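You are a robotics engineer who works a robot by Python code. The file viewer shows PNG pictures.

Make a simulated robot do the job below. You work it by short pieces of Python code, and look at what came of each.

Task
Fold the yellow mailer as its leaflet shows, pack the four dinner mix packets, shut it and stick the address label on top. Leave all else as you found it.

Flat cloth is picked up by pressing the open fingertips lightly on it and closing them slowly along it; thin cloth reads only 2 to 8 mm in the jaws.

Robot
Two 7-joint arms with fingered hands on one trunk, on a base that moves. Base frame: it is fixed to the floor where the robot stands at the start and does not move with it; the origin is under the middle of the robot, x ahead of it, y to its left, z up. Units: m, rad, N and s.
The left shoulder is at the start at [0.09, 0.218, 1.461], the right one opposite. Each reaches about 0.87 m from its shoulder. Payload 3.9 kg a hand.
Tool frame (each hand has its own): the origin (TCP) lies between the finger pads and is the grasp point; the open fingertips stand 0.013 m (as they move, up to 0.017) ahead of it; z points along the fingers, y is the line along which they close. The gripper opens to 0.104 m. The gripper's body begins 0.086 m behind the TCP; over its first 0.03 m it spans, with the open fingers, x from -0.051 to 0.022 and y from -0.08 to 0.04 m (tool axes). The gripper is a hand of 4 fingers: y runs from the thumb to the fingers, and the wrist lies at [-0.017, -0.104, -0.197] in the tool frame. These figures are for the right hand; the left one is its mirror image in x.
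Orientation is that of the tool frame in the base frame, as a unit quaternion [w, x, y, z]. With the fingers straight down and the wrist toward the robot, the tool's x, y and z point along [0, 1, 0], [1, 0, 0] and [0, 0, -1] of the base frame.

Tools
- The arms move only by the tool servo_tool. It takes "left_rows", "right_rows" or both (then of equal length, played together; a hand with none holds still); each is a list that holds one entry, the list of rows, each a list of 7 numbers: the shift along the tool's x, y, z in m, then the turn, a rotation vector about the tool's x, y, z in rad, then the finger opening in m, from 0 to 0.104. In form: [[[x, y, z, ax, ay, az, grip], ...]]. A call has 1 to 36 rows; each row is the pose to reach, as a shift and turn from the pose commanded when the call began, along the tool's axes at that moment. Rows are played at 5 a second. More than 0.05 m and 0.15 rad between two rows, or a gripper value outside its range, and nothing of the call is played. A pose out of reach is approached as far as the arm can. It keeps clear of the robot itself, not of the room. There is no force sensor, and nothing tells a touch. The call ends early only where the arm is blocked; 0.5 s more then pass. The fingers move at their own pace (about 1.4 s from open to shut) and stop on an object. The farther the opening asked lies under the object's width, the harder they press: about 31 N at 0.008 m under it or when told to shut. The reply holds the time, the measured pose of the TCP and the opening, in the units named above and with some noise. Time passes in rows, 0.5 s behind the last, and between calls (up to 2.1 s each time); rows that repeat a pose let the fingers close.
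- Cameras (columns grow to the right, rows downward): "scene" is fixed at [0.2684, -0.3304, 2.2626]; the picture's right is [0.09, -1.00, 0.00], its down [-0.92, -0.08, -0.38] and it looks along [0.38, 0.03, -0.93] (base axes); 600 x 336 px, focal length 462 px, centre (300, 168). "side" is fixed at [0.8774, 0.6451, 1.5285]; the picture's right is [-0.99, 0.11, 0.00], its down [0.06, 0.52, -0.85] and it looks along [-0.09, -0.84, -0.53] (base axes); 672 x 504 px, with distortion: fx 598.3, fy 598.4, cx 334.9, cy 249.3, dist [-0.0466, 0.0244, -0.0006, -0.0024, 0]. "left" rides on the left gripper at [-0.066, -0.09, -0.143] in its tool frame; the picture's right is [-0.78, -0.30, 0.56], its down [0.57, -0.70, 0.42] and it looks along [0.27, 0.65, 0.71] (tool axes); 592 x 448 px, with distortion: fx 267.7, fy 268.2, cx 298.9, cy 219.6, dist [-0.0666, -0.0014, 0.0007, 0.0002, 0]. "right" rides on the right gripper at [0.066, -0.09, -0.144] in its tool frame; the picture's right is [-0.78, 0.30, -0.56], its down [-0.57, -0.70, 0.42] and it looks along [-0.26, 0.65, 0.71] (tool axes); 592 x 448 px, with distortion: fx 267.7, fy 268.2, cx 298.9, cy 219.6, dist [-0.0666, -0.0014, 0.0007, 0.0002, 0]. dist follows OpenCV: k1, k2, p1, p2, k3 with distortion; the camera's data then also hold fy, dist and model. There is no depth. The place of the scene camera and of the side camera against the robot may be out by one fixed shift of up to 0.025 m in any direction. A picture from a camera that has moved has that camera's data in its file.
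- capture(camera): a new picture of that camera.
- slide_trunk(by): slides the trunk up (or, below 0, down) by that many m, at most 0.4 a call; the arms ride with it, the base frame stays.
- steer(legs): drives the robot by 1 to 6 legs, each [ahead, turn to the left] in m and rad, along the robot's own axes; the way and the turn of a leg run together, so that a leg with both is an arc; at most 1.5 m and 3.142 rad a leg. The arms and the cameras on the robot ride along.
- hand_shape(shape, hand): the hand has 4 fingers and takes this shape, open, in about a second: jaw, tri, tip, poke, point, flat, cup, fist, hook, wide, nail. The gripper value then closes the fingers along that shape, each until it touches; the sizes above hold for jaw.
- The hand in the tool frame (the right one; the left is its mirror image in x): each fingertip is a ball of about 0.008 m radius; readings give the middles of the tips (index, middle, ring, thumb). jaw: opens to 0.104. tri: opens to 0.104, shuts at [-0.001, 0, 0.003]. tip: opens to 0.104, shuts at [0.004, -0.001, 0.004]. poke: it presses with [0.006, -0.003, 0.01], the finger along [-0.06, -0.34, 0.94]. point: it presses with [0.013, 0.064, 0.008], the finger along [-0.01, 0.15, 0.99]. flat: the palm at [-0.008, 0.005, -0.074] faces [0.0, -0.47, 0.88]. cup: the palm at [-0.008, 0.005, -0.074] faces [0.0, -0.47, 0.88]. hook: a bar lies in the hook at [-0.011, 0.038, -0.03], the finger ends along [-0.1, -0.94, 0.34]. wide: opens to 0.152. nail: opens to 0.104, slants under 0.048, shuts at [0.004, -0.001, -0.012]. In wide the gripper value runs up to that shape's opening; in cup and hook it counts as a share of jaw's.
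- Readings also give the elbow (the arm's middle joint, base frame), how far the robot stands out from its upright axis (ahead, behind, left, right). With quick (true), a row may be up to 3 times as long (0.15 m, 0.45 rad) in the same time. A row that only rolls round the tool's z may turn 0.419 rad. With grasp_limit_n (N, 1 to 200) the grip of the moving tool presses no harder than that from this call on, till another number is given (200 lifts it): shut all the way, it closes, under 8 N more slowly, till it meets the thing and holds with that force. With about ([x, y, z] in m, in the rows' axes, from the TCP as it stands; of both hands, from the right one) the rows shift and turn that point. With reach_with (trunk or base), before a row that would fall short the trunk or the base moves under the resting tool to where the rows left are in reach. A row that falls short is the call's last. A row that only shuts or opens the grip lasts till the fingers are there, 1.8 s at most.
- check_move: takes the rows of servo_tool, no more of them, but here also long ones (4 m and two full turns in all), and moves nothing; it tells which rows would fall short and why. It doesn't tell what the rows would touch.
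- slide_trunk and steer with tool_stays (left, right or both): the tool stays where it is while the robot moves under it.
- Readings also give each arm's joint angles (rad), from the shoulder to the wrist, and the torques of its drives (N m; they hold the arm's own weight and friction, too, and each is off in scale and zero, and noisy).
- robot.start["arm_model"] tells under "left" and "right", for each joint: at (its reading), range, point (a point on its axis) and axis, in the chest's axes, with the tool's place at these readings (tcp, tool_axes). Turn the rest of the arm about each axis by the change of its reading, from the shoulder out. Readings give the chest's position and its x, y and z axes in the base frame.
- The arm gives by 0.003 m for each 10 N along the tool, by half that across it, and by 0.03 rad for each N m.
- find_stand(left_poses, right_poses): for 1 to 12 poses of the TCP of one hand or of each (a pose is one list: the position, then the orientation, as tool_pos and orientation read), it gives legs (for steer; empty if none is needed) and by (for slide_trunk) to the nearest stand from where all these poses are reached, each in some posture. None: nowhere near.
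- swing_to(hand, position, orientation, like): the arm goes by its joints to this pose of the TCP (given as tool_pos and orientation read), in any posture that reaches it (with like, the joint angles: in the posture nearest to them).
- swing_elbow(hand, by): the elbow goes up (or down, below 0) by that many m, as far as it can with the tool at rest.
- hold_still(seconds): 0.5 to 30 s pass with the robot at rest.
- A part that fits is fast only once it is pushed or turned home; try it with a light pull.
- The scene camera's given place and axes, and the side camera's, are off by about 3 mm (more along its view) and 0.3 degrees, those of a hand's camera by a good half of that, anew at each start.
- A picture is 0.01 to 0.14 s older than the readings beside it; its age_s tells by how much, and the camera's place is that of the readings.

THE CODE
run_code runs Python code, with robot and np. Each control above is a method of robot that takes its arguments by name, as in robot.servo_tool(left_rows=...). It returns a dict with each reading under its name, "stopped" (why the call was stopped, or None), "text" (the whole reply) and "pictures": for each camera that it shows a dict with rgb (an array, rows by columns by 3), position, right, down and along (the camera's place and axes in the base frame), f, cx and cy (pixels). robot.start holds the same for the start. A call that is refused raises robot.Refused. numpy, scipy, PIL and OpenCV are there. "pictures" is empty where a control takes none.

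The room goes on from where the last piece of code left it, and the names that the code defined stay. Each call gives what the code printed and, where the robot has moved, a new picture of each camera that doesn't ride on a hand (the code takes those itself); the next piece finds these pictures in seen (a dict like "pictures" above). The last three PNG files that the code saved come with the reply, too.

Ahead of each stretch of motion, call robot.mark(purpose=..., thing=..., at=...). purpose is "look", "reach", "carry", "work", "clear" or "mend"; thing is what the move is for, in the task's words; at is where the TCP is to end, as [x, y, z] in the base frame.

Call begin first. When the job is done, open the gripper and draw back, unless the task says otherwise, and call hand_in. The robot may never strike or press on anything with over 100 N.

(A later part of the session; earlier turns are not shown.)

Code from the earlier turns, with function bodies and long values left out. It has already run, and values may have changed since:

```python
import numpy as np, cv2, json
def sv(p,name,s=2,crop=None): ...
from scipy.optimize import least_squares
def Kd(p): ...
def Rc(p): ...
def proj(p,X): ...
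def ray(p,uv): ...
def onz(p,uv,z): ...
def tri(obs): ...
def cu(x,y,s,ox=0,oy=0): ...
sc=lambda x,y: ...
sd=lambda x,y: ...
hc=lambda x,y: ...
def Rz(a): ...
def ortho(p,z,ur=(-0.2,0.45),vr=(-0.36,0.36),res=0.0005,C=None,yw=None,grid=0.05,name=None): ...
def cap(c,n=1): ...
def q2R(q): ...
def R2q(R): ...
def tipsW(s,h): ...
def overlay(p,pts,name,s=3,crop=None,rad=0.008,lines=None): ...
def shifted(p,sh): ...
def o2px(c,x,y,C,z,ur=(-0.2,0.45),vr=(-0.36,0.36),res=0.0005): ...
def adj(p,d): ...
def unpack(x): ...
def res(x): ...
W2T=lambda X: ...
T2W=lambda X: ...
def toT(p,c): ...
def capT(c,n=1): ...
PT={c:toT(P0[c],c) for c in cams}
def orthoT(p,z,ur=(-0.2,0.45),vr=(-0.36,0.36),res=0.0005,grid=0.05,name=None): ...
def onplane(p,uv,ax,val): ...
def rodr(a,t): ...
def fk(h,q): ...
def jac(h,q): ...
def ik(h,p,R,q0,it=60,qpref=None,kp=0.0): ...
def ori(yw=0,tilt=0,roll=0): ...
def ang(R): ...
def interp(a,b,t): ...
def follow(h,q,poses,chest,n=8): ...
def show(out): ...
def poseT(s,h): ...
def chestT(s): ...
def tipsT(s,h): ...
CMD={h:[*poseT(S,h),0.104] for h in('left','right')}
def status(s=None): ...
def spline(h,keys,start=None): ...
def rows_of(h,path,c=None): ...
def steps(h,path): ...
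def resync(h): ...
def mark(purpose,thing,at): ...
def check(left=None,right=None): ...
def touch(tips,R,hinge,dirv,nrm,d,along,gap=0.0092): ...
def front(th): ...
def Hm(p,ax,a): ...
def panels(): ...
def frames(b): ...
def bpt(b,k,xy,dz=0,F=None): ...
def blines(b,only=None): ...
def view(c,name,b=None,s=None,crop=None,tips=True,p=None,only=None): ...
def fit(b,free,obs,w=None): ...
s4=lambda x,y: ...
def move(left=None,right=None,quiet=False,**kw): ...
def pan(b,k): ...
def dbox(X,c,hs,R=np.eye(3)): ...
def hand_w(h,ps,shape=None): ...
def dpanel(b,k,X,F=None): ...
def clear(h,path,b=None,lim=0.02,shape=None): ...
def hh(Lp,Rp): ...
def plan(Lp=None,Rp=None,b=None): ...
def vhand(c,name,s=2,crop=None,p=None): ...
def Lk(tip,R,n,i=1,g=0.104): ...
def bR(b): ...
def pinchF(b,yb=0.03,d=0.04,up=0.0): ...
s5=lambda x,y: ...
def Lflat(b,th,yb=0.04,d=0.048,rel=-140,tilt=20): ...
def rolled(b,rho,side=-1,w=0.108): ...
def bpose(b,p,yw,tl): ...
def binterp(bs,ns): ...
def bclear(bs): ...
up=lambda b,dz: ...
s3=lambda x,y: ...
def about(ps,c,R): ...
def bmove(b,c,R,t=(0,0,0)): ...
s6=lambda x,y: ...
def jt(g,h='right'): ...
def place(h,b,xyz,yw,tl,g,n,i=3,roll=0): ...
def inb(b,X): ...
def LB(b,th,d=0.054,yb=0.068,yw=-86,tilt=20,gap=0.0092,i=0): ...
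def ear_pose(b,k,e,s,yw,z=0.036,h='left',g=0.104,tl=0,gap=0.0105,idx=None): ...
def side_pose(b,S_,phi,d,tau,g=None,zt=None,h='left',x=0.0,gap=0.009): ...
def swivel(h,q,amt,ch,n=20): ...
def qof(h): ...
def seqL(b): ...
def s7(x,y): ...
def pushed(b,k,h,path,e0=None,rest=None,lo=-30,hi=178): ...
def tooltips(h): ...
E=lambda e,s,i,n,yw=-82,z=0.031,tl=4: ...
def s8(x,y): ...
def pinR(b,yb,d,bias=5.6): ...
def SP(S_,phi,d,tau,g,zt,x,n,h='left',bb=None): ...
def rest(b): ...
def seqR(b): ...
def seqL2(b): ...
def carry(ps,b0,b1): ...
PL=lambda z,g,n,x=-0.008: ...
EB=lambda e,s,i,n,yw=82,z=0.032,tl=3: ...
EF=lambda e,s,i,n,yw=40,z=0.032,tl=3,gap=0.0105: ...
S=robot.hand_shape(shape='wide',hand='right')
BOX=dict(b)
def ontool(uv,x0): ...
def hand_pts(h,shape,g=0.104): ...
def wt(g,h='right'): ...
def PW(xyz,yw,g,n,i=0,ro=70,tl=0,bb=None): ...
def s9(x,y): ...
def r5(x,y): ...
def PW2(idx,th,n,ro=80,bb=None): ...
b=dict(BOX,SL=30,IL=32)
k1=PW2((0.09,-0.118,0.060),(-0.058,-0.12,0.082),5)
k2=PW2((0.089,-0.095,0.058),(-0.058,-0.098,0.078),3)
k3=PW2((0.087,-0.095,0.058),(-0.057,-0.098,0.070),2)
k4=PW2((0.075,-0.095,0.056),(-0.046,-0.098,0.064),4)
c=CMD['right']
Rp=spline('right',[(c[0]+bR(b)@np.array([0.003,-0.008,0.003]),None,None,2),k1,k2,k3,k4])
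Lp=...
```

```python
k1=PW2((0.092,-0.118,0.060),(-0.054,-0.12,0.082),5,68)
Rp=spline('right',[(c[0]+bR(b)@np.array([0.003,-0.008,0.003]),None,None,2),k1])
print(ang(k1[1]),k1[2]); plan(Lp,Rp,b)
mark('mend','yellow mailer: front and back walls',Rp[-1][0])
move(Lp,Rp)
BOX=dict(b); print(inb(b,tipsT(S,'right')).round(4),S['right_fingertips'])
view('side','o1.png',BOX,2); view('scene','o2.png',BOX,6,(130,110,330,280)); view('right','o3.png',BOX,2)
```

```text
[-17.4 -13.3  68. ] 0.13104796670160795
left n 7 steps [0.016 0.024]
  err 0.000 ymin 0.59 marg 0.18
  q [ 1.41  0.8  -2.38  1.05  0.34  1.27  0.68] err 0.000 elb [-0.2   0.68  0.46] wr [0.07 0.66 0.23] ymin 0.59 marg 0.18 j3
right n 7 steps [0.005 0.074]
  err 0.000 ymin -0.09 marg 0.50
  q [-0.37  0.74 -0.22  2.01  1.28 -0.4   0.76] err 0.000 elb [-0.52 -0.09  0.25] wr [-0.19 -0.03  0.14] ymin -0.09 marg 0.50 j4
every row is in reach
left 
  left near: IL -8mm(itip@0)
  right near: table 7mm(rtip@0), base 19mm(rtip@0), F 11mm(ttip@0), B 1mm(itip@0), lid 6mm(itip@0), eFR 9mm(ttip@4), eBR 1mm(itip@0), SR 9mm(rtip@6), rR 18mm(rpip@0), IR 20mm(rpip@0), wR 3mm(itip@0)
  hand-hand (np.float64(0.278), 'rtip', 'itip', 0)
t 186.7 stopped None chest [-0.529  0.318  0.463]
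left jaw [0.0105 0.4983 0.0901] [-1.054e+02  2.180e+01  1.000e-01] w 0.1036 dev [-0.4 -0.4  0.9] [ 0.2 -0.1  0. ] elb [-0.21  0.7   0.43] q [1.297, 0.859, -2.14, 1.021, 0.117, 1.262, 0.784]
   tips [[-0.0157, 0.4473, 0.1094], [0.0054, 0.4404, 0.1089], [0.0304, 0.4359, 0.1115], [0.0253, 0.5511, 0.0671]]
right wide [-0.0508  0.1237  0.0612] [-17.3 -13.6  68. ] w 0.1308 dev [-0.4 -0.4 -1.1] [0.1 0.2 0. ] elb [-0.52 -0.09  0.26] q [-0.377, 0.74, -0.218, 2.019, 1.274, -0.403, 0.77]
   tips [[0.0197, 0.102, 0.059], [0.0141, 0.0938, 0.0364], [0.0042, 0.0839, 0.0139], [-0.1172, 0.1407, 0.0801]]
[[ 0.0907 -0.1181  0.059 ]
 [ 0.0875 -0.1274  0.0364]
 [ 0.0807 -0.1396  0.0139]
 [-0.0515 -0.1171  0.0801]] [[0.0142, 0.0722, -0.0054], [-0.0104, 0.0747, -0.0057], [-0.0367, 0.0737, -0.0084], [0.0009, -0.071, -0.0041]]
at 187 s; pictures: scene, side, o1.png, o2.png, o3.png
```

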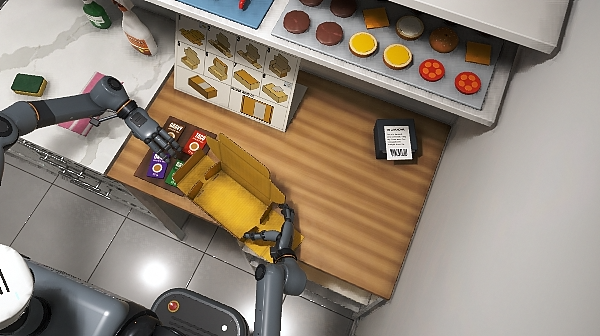

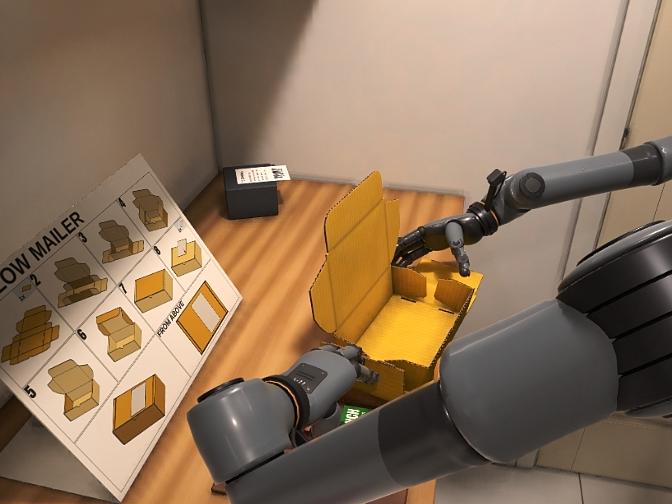

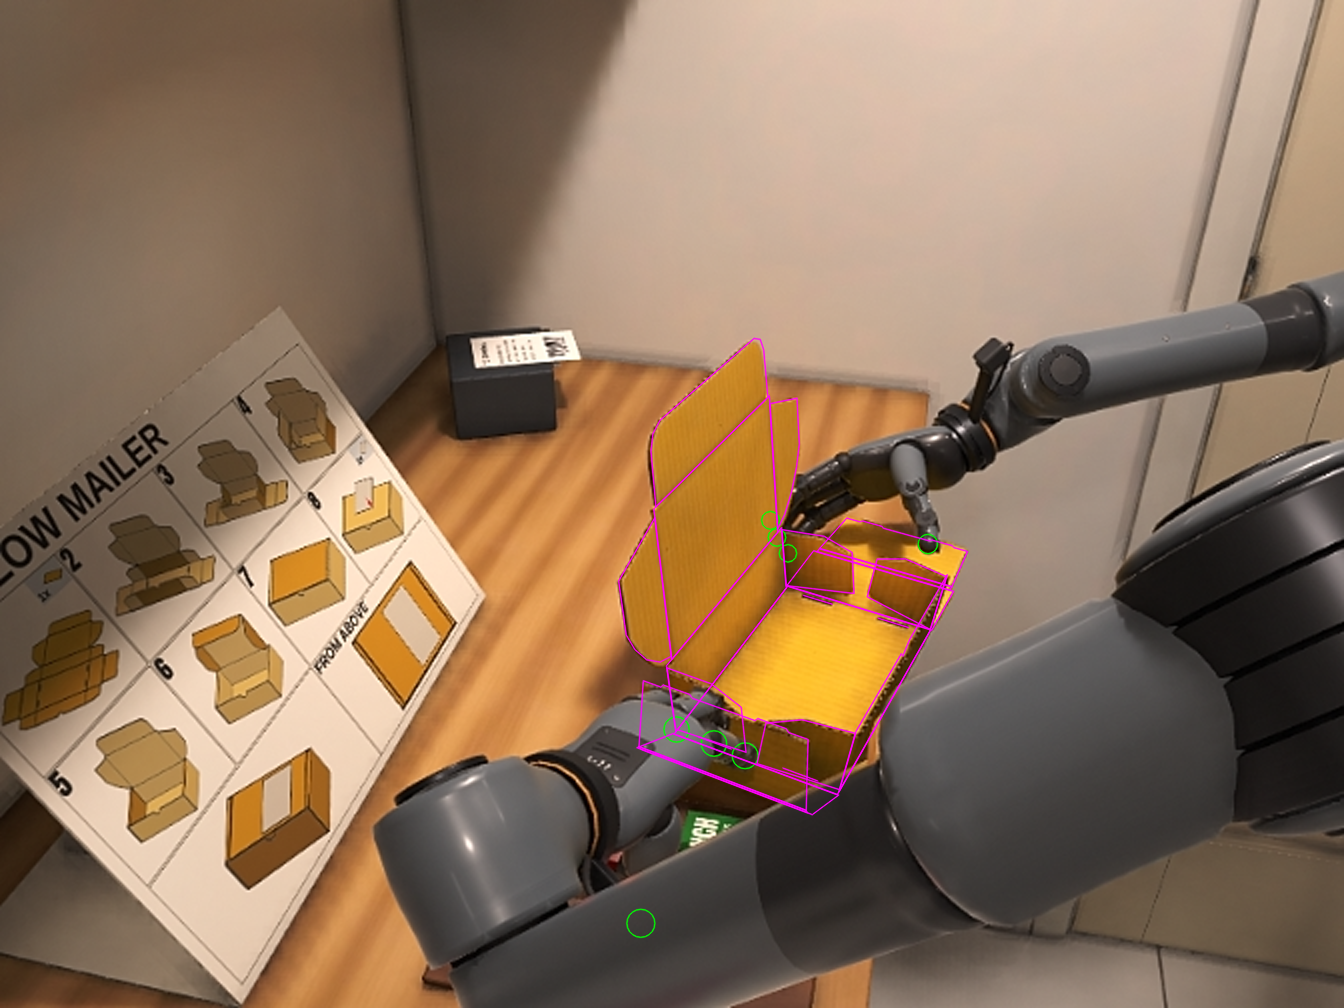

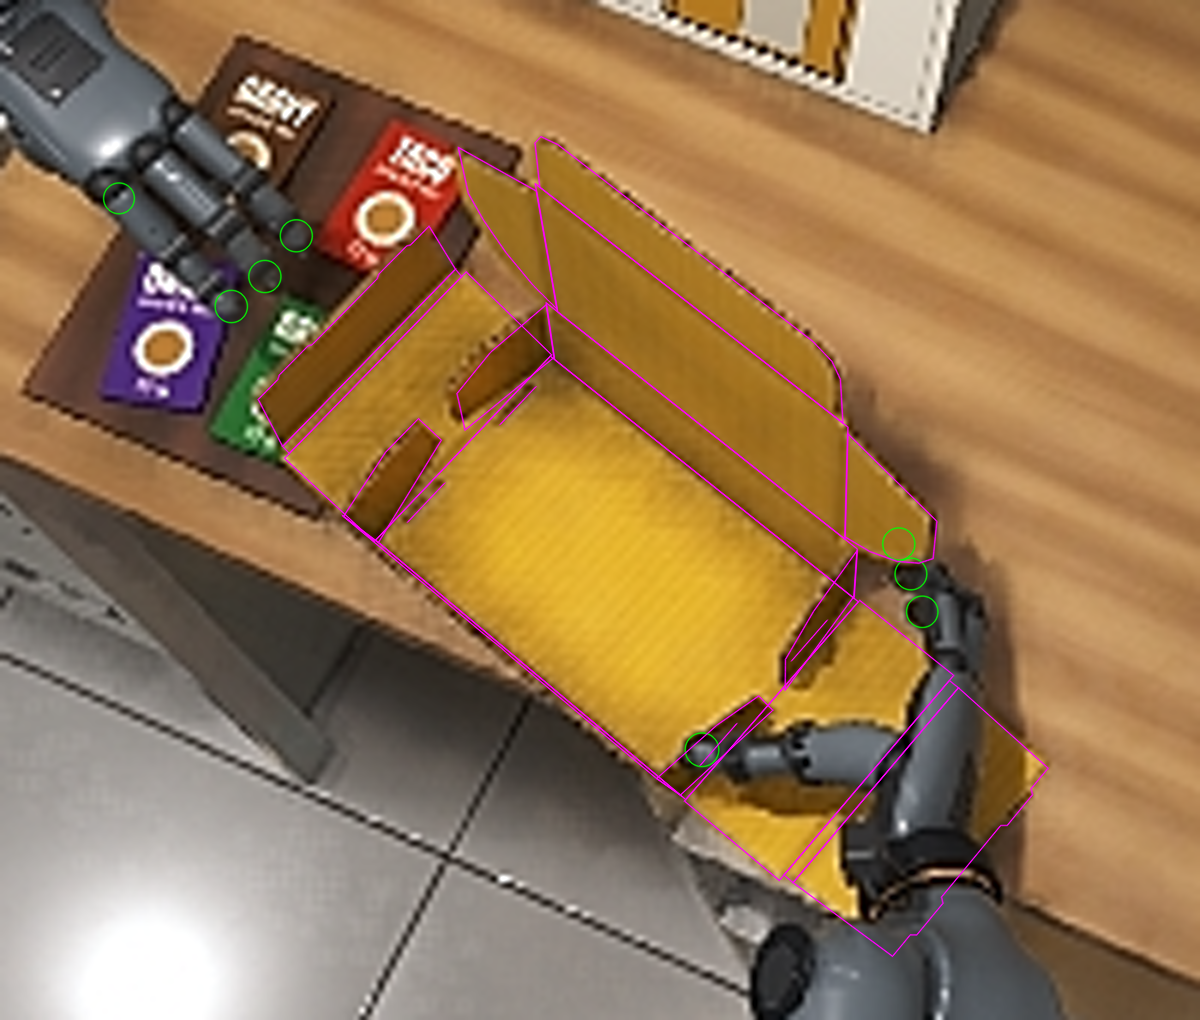

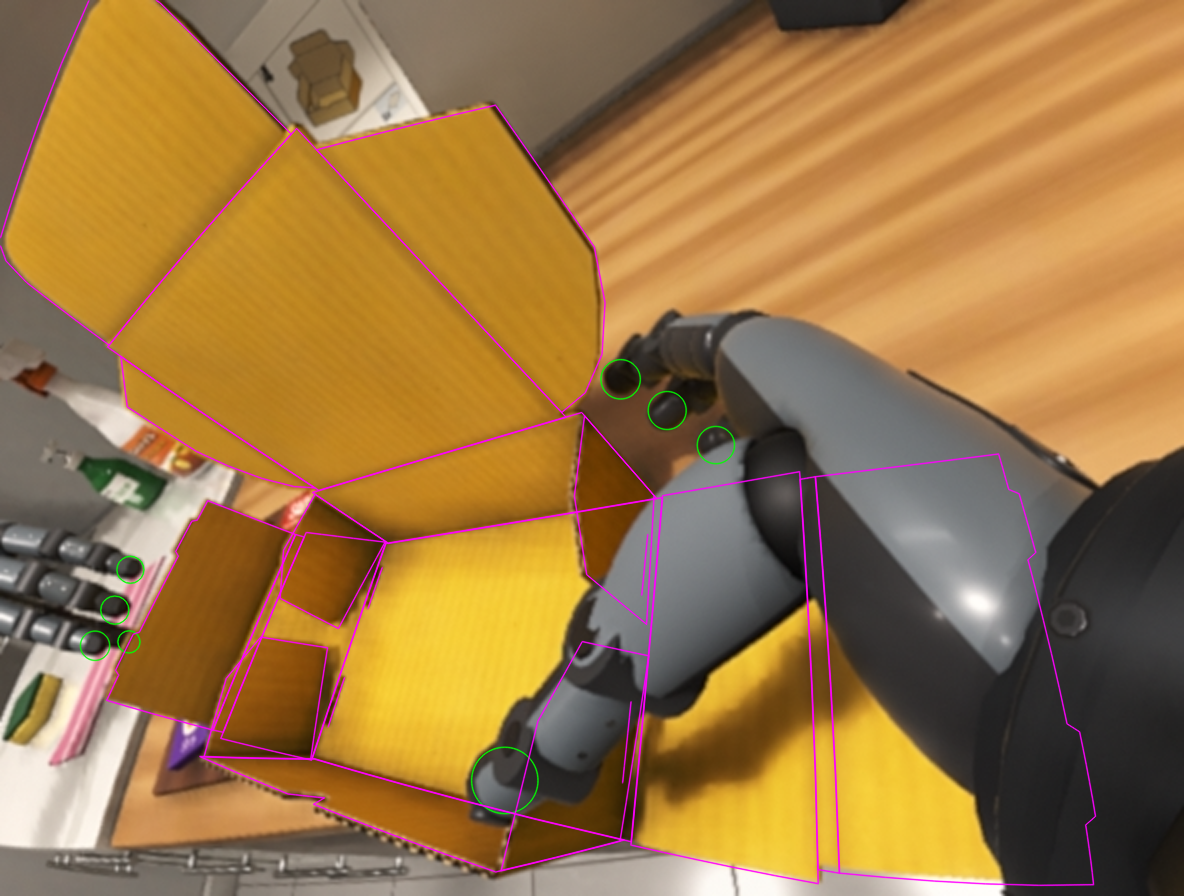

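```python
k2=PW2((0.090,-0.092,0.058),(-0.054,-0.097,0.077),3,68); k3=PW2((0.087,-0.092,0.057),(-0.053,-0.097,0.065),2,68); k4=PW2((0.0745,-0.092,0.0545),(-0.043,-0.097,0.058),4,68)
for k in (k2,k3,k4): print(ang(k[1]),round(k[2],4),np.array([inb(b,k[0]+k[1]@t) for t in wt(k[2])]).round(3).tolist())
Rp=spline('right',[k2,k3,k4]); clear('right',Rp[:3],b); clear('right',Rp[4:5],b); clear('right',Rp[-1:],dict(b,F=89,B=89)); check(None,Rp)
mark('work','yellow mailer: front and back walls',Rp[-1][0])
move(None,Rp,grasp_limit_n=8)
BOX.update(F=89,B=89); print(inb(b,tipsT(S,'right')).round(4),S['right_fingertips'])
view('side','o1.png',BOX,4,(300,130,560,420)); view('scene','o2.png',BOX,6,(130,110,330,280)); view('right','o3.png',BOX,2)
```

```text
[-16.2 -12.3  68. ] 0.1287 [[0.09, -0.092, 0.058], [0.084, -0.1, 0.035], [0.078, -0.112, 0.014], [-0.054, -0.097, 0.077]]
[-16.2  -8.   68. ] 0.1237 [[0.087, -0.092, 0.057], [0.083, -0.1, 0.034], [0.079, -0.112, 0.013], [-0.053, -0.097, 0.065]]
[-16.5  -6.5  68. ] 0.101 [[0.074, -0.092, 0.054], [0.072, -0.101, 0.033], [0.069, -0.113, 0.013], [-0.043, -0.097, 0.058]]
  right near: table 6mm(rtip@2), F 15mm(ttip@2), B 3mm(rtip@2), lid 7mm(itip@2), eFR 8mm(td@2), eBR 3mm(rtip@2), SR 7mm(rtip@2), wR 1mm(ipip@2), base 8mm(rtip@2)
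  right near: table 5mm(rtip@0), base 8mm(rtip@0), F 12mm(ttip@0), B 3mm(id@0), lid 5mm(itip@0), eFR -3mm(td@0), eBR 3mm(id@0), SR 7mm(rtip@0), wR 1mm(ipip@0)
  right near: table 5mm(rtip@0), base 3mm(rtip@0), F 15mm(ttip@0), B -4mm(mtip@0), lid 3mm(itip@0), eFR -5mm(td@0), eBR -3mm(mtip@0), SR 2mm(rtip@0), wR 3mm(id@0)
right n 9 steps [0.012 0.037]
  err 0.000 ymin -0.09 marg 0.50
  q [-0.35  0.73 -0.29  1.98  1.35 -0.28  0.58] err 0.000 elb [-0.51 -0.09  0.25] wr [-0.19 -0.01  0.12] ymin -0.09 marg 0.53 j4
every row is in reach
right 
t 189.0 stopped None chest [-0.529  0.318  0.463]
left jaw [0.0102 0.4983 0.0899] [-1.054e+02  2.180e+01  1.000e-01] w 0.1036 dev [-0.7 -0.4  0.7] [ 0.2 -0.1  0. ] elb [-0.21  0.7   0.44] q [1.295, 0.859, -2.14, 1.021, 0.117, 1.262, 0.784]
   tips [[-0.016, 0.4473, 0.1092], [0.005, 0.4404, 0.1087], [0.03, 0.4359, 0.1113], [0.025, 0.5511, 0.0669]]
right wide [-0.0483  0.1397  0.0523] [-16.3  -7.1  68. ] w 0.1128 dev [-0.2 -0.6  0.6] [0.1 0.5 0.2] elb [-0.52 -0.09  0.25] q [-0.349, 0.738, -0.281, 1.984, 1.353, -0.291, 0.593]
   tips [[0.0128, 0.1276, 0.0562], [0.0081, 0.1208, 0.0342], [0.0011, 0.1113, 0.0128], [-0.1026, 0.1582, 0.0625]]
[[ 0.0773 -0.0952  0.0562]
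 [ 0.0746 -0.103   0.0342]
 [ 0.0704 -0.114   0.0128]
 [-0.0421 -0.0963  0.0625]] [[0.0127, 0.0611, 0.0008], [-0.0107, 0.0613, 0.0018], [-0.035, 0.0599, -0.0003], [0.0038, -0.0581, 0.0012]]
at 189 s; pictures: scene, side, o1.png, o2.png, o3.png
```

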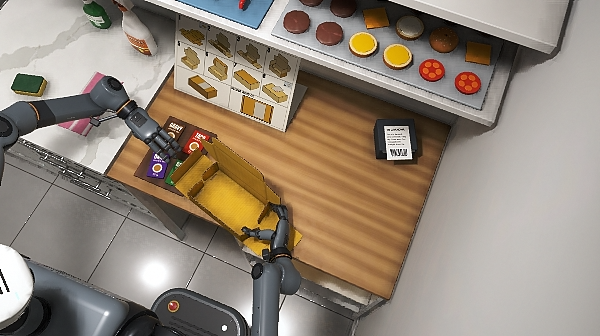

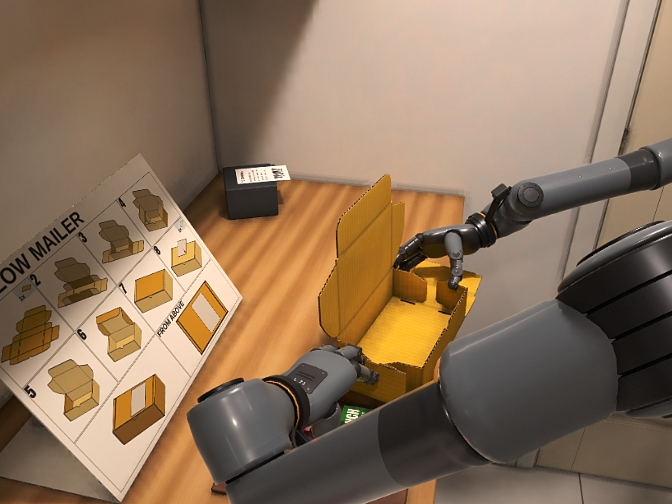

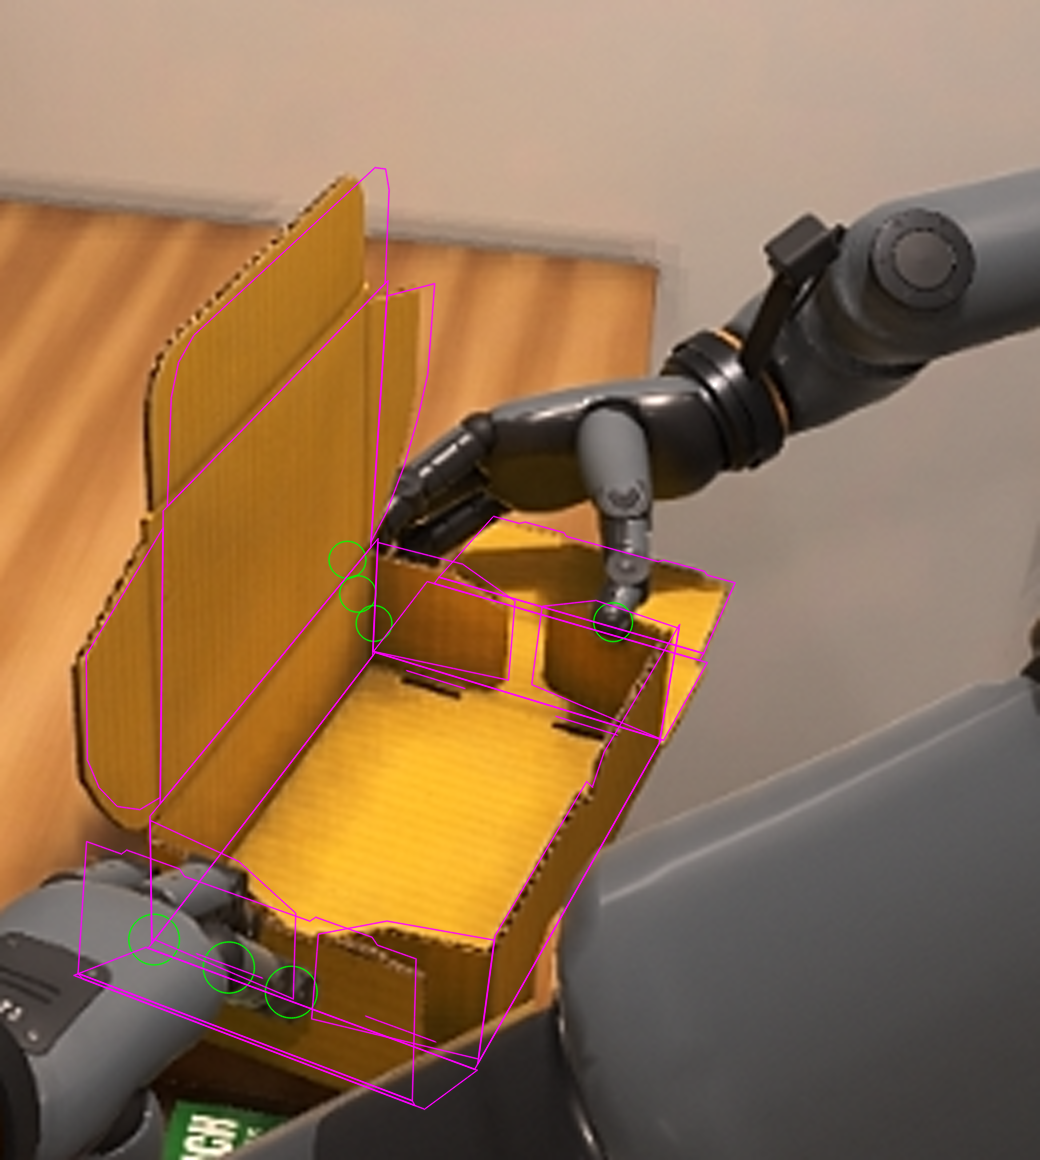

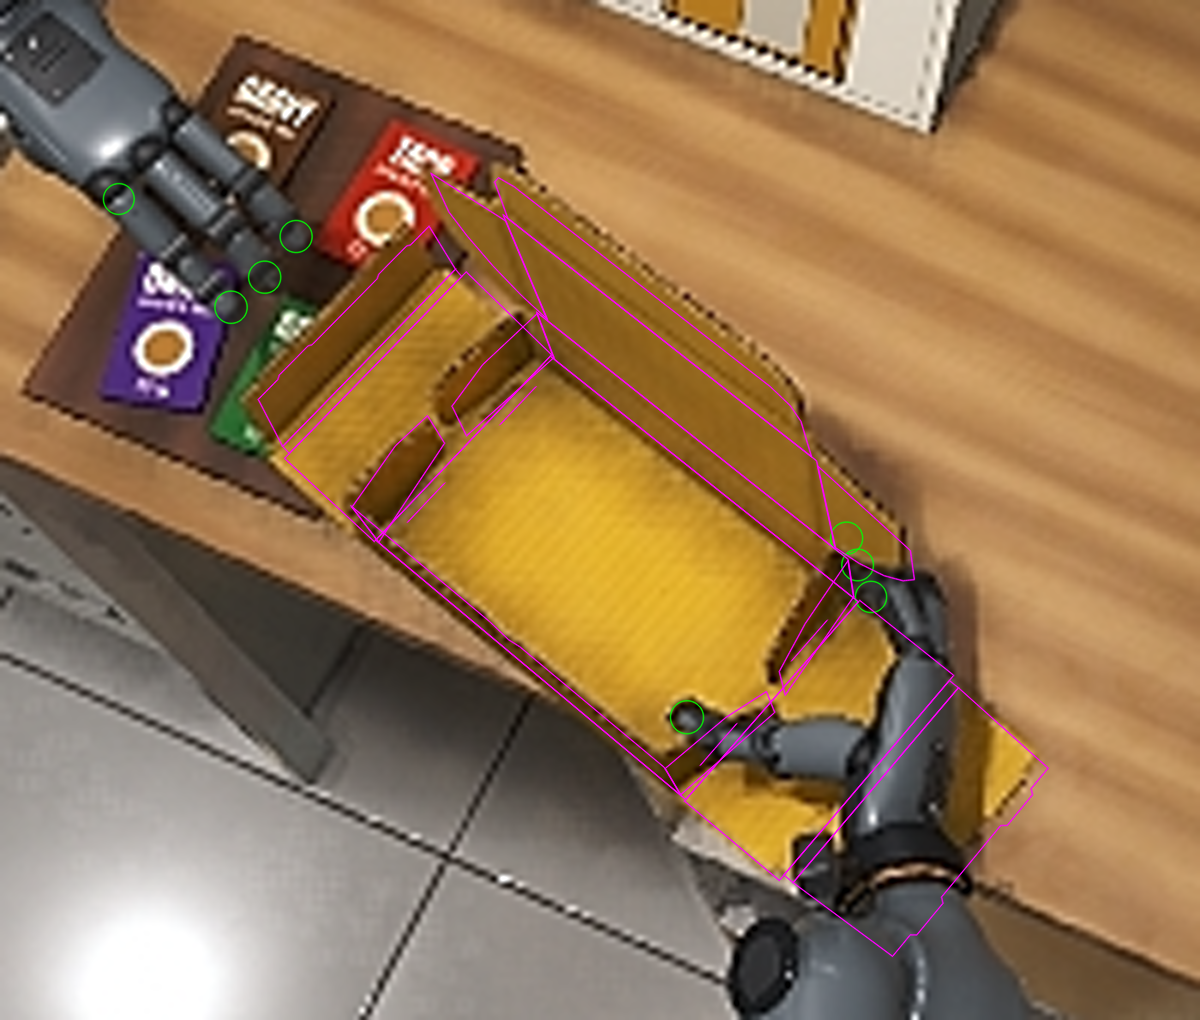

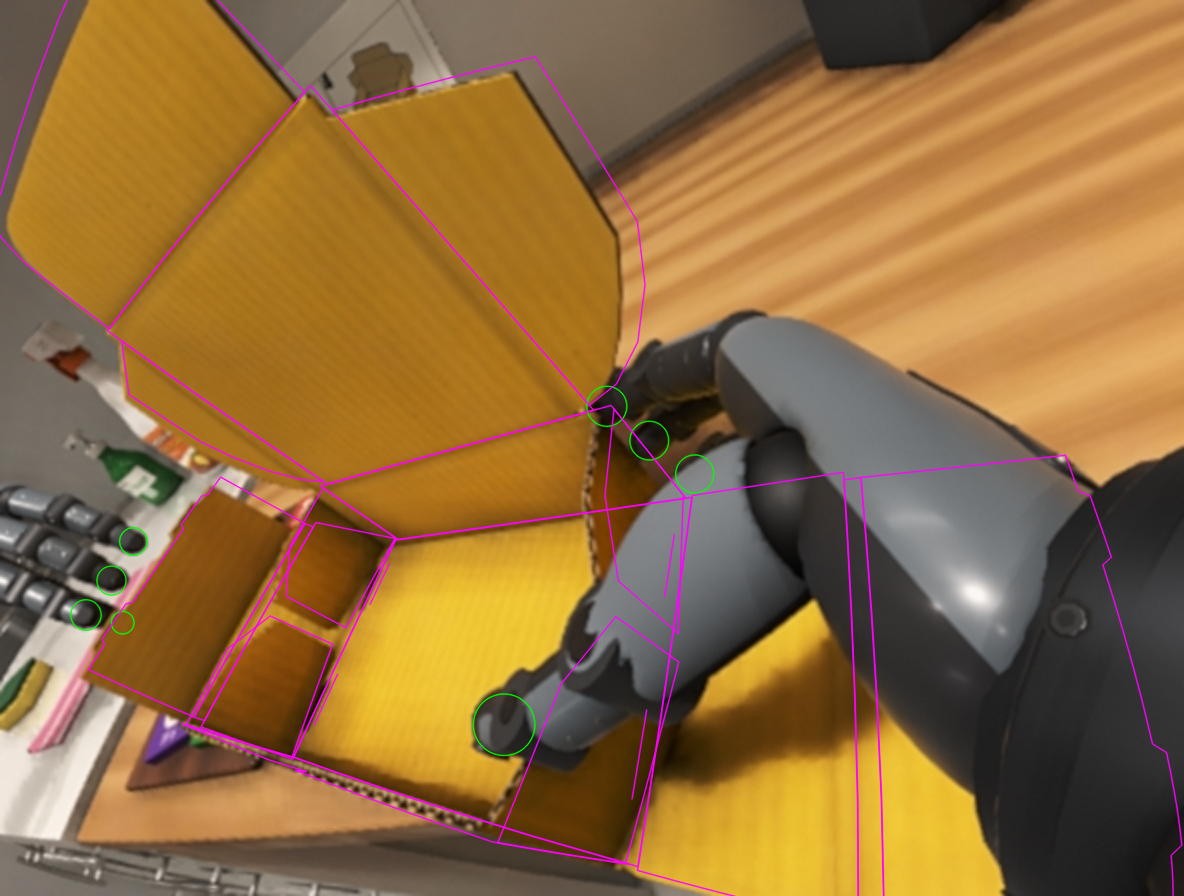

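```python
fit(BOX,['x','y','yaw','B','F','SL'],[('side','base',(0.035,-0.102),s8(431,686)),('side','base',(0.0665,-0.105),s8(369,662)),('side','IR',(-0.0605,-0.2385),s8(730,590)),('side','lid',(0.258,0.097),s8(146,517)),('side','lid',(0.258,-0.097),s8(367,287)),('side','F',(-0.129,0.105),s8(490,950)),('side','F',(-0.129,-0.105),s8(668,636)),('side','IL',(-0.0605,0.2385),s8(424,974)),
 ('right','lid',(0.258,-0.097),hc(306,94)),('right','lid',(0.258,0.097),hc(112,328)),('right','F',(-0.129,-0.105),hc(485,827)),('right','base',(0.0665,0.105),hc(393,540)),('right','IL',(-0.0605,0.2385),hc(82,682)),('right','IL',(0.0605,0.2385),hc(214,488)),('scene','IR',(0.0605,-0.2385),s9(1037,757)),('scene','SL',(-0.0675,0.171),s9(273,458)),('scene','SL',(0.0675,0.171),s9(452,272))])
b=dict(BOX); print(inb(b,tipsT(S,'right')).round(4))
K=[SP(30,58,0.05,23,0.104,None,-0.012,3),SP(52,63,0.05,32,0.104,None,-0.012,3),SP(73,70,0.05,42,0.09,None,-0.012,3),SP(88,84,0.048,None,None,0.034,-0.012,4),SP(90,108,0.046,None,None,0.034,-0.012,3)]
Lp=spline('left',[k for k,_ in K]); bs=binterp([b]+[bb for _,bb in K],[k[3] for k,_ in K])
c=CMD['right']; th=c[0]+c[1]@wt(c[2])[3]; ix=c[0]+c[1]@wt(c[2])[0]
kR=PW2(inb(b,ix)+[-0.001,0.005,0],inb(b,th)+[0,0,-0.003],3,68); print(kR[2],c[2])
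Rp=spline('right',[(kR[0],kR[1],c[2],3)])
plan(Lp,Rp,bs)
view('side','o1.png',BOX,4,(300,130,560,420)); view('right','o3.png',BOX,2)
```

```text
{'x': -0.0375, 'y': 0.2457, 'yaw': -14.7, 'B': 87.0, 'F': 92.1, 'SL': 29.2} res [0.4 0.4 0.8 0.1 0.8 1.5 2.  0.6 1.9 1.7 1.9 2.5 2.3 1.4 0.4 0.3 0.2]
[[ 0.0785 -0.1015  0.0562]
 [ 0.0758 -0.1093  0.0342]
 [ 0.0714 -0.1203  0.0128]
 [-0.0409 -0.1011  0.0625]]
0.10022798981064752 0.10102245690854439
left n 16 steps [0.02  0.135]
  err 0.000 ymin 0.46 marg 0.43
  q [ 1.28  0.7  -2.07  1.27  0.18  0.88  0.8 ] err 0.000 elb [-0.19  0.66  0.41] wr [0.02 0.5  0.19] ymin 0.46 marg 0.50 j3
right n 16 steps [0.001 0.024]
  err 0.000 ymin -0.10 marg 0.54
  q [-0.32  0.77 -0.29  1.95  1.53 -0.29  0.41] err 0.000 elb [-0.5  -0.1   0.25] wr [-0.19 -0.02  0.12] ymin -0.10 marg 0.56 j4
every row is in reach
left 
  left near: IL -5mm(itip@3), board 11mm(ttip@8), eFL -4mm(ttip@14), SL 0mm(ttip@13), rL 16mm(td@15)
  right near: table 5mm(rtip@2), base 4mm(rtip@2), F 13mm(ttip@2), B -4mm(mtip@0), lid 2mm(itip@2), eFR -3mm(ttip@2), eBR -4mm(mtip@0), SR 2mm(rtip@0), wR 3mm(id@2)
  hand-hand (np.float64(0.143), 'itip', 'ttip', 15)
at 189 s; pictures: scene, side, o1.png, o3.png
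```

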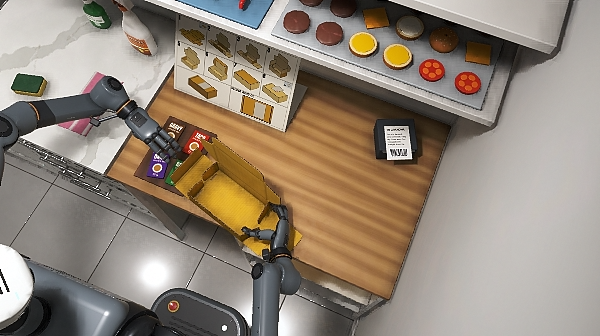

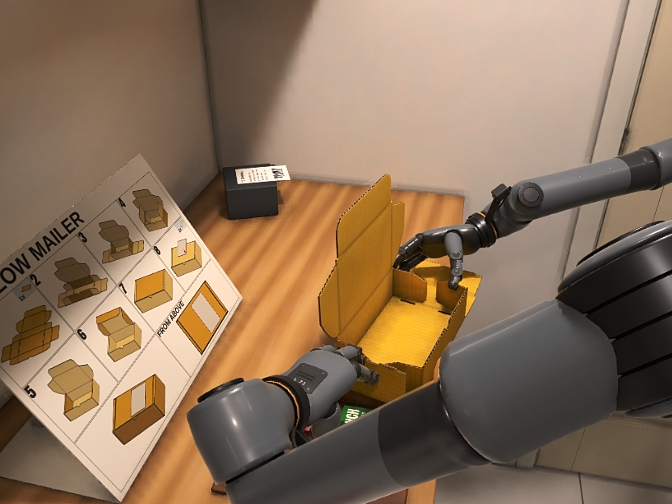

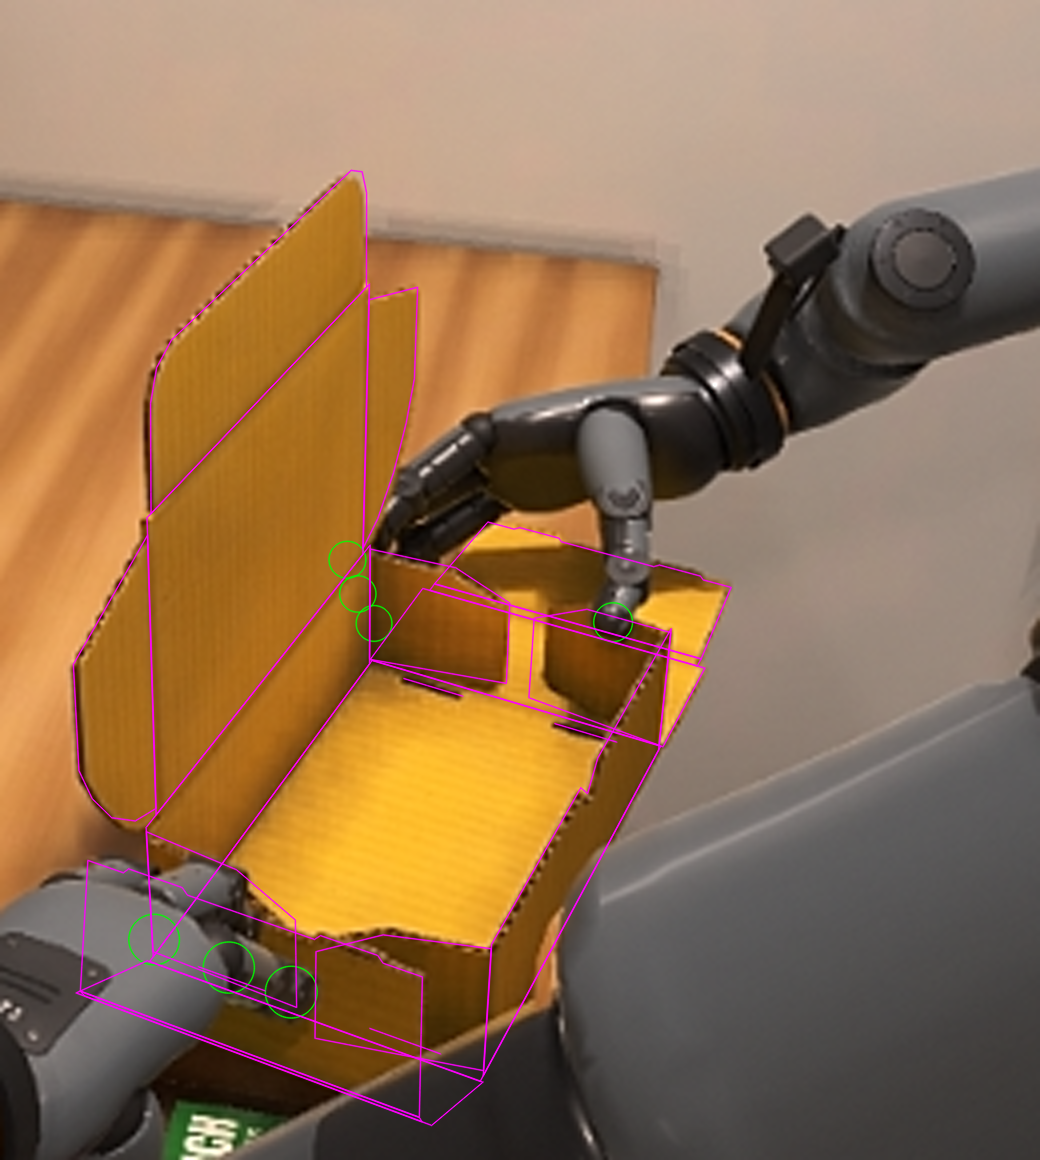

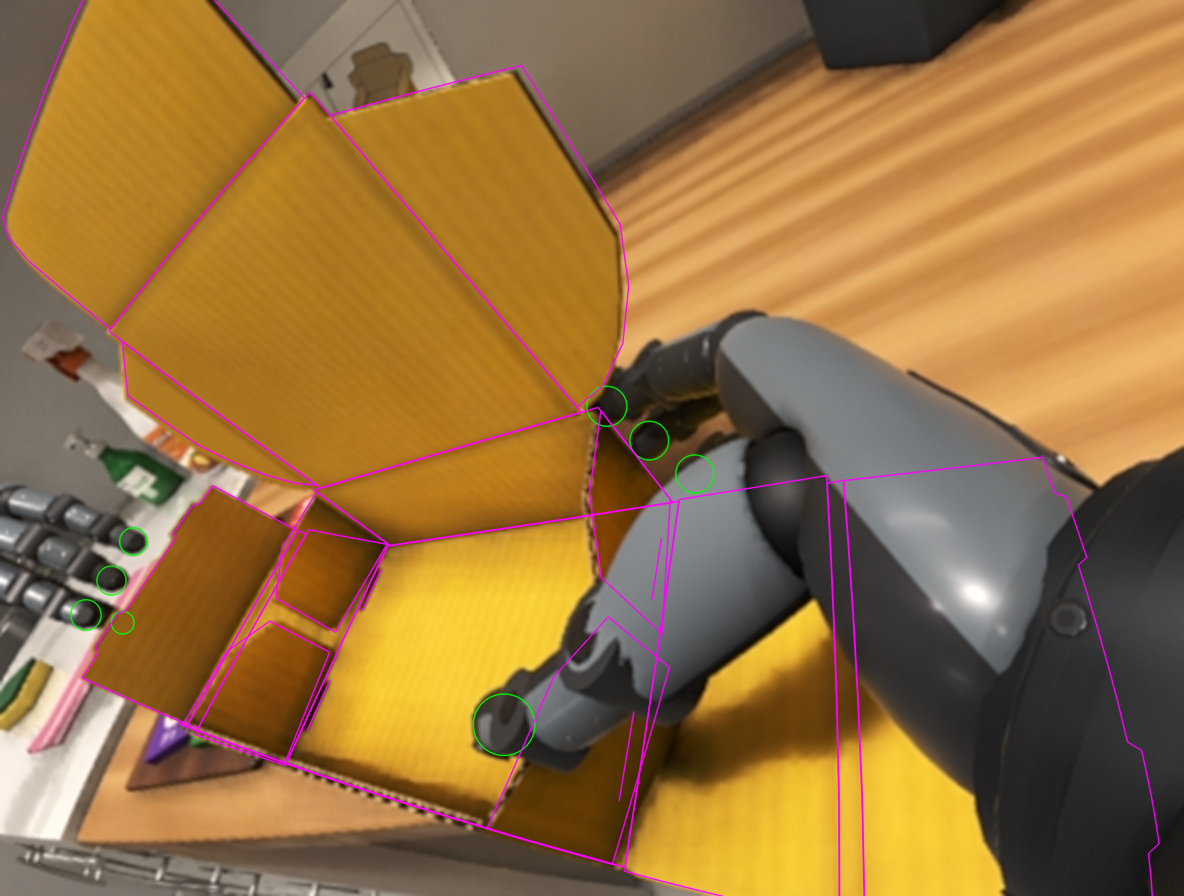

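```python
mark('work','yellow mailer: left side wall',Lp[-1][0])
move(Lp,None)
BOX=dict(K[-1][1],eFL=90,eBL=90); print(tooltips('left').round(1)); print(inb(BOX,tipsT(S,'left')).round(4)); print(inb(BOX,tipsT(S,'right')).round(4))
view('scene','o1.png',BOX,6,(130,110,330,280)); view('left','o2.png',BOX,2); view('right','o3.png',BOX,2)
```

```text
t 192.9 stopped None chest [-0.529  0.318  0.462]
left jaw [-0.0362  0.336   0.0544] [-104.9   23.8    0.2] w 0.0495 dev [ 1.2 -1.   1.3] [ 0.1 -0.2 -0.2] elb [-0.19  0.66  0.41] q [1.271, 0.703, -2.054, 1.272, 0.159, 0.873, 0.81]
   tips [[-0.0538, 0.3074, 0.0637], [-0.0337, 0.303, 0.066], [-0.0131, 0.2983, 0.0673], [-0.0295, 0.3633, 0.0392]]
right wide [-0.0505  0.1402  0.052 ] [-16.2  -6.7  68. ] w 0.0959 dev [-2.3 -0.2  0.3] [0.  0.2 0.2] elb [-0.52 -0.09  0.25] q [-0.351, 0.74, -0.283, 1.984, 1.361, -0.288, 0.579]
   tips [[0.0088, 0.1311, 0.0548], [0.0035, 0.1245, 0.034], [-0.0028, 0.1122, 0.0131], [-0.1062, 0.1571, 0.0586]]
[[-0.3  0.2  0.5]
 [-0.1  0.3 -1.9]
 [-0.4  0.1  0.6]
 [-0.6  1.2  0.6]]
[[-0.0314  0.0556  0.0637]
 [-0.0108  0.0564  0.066 ]
 [ 0.0103  0.0571  0.0673]
 [-0.022   0.1158  0.0392]]
[[ 0.0738 -0.0992  0.0548]
 [ 0.0703 -0.1069  0.034 ]
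 [ 0.0674 -0.1204  0.0131]
 [-0.0441 -0.1032  0.0586]]
at 193 s; pictures: scene, side, o1.png, o2.png, o3.png
```

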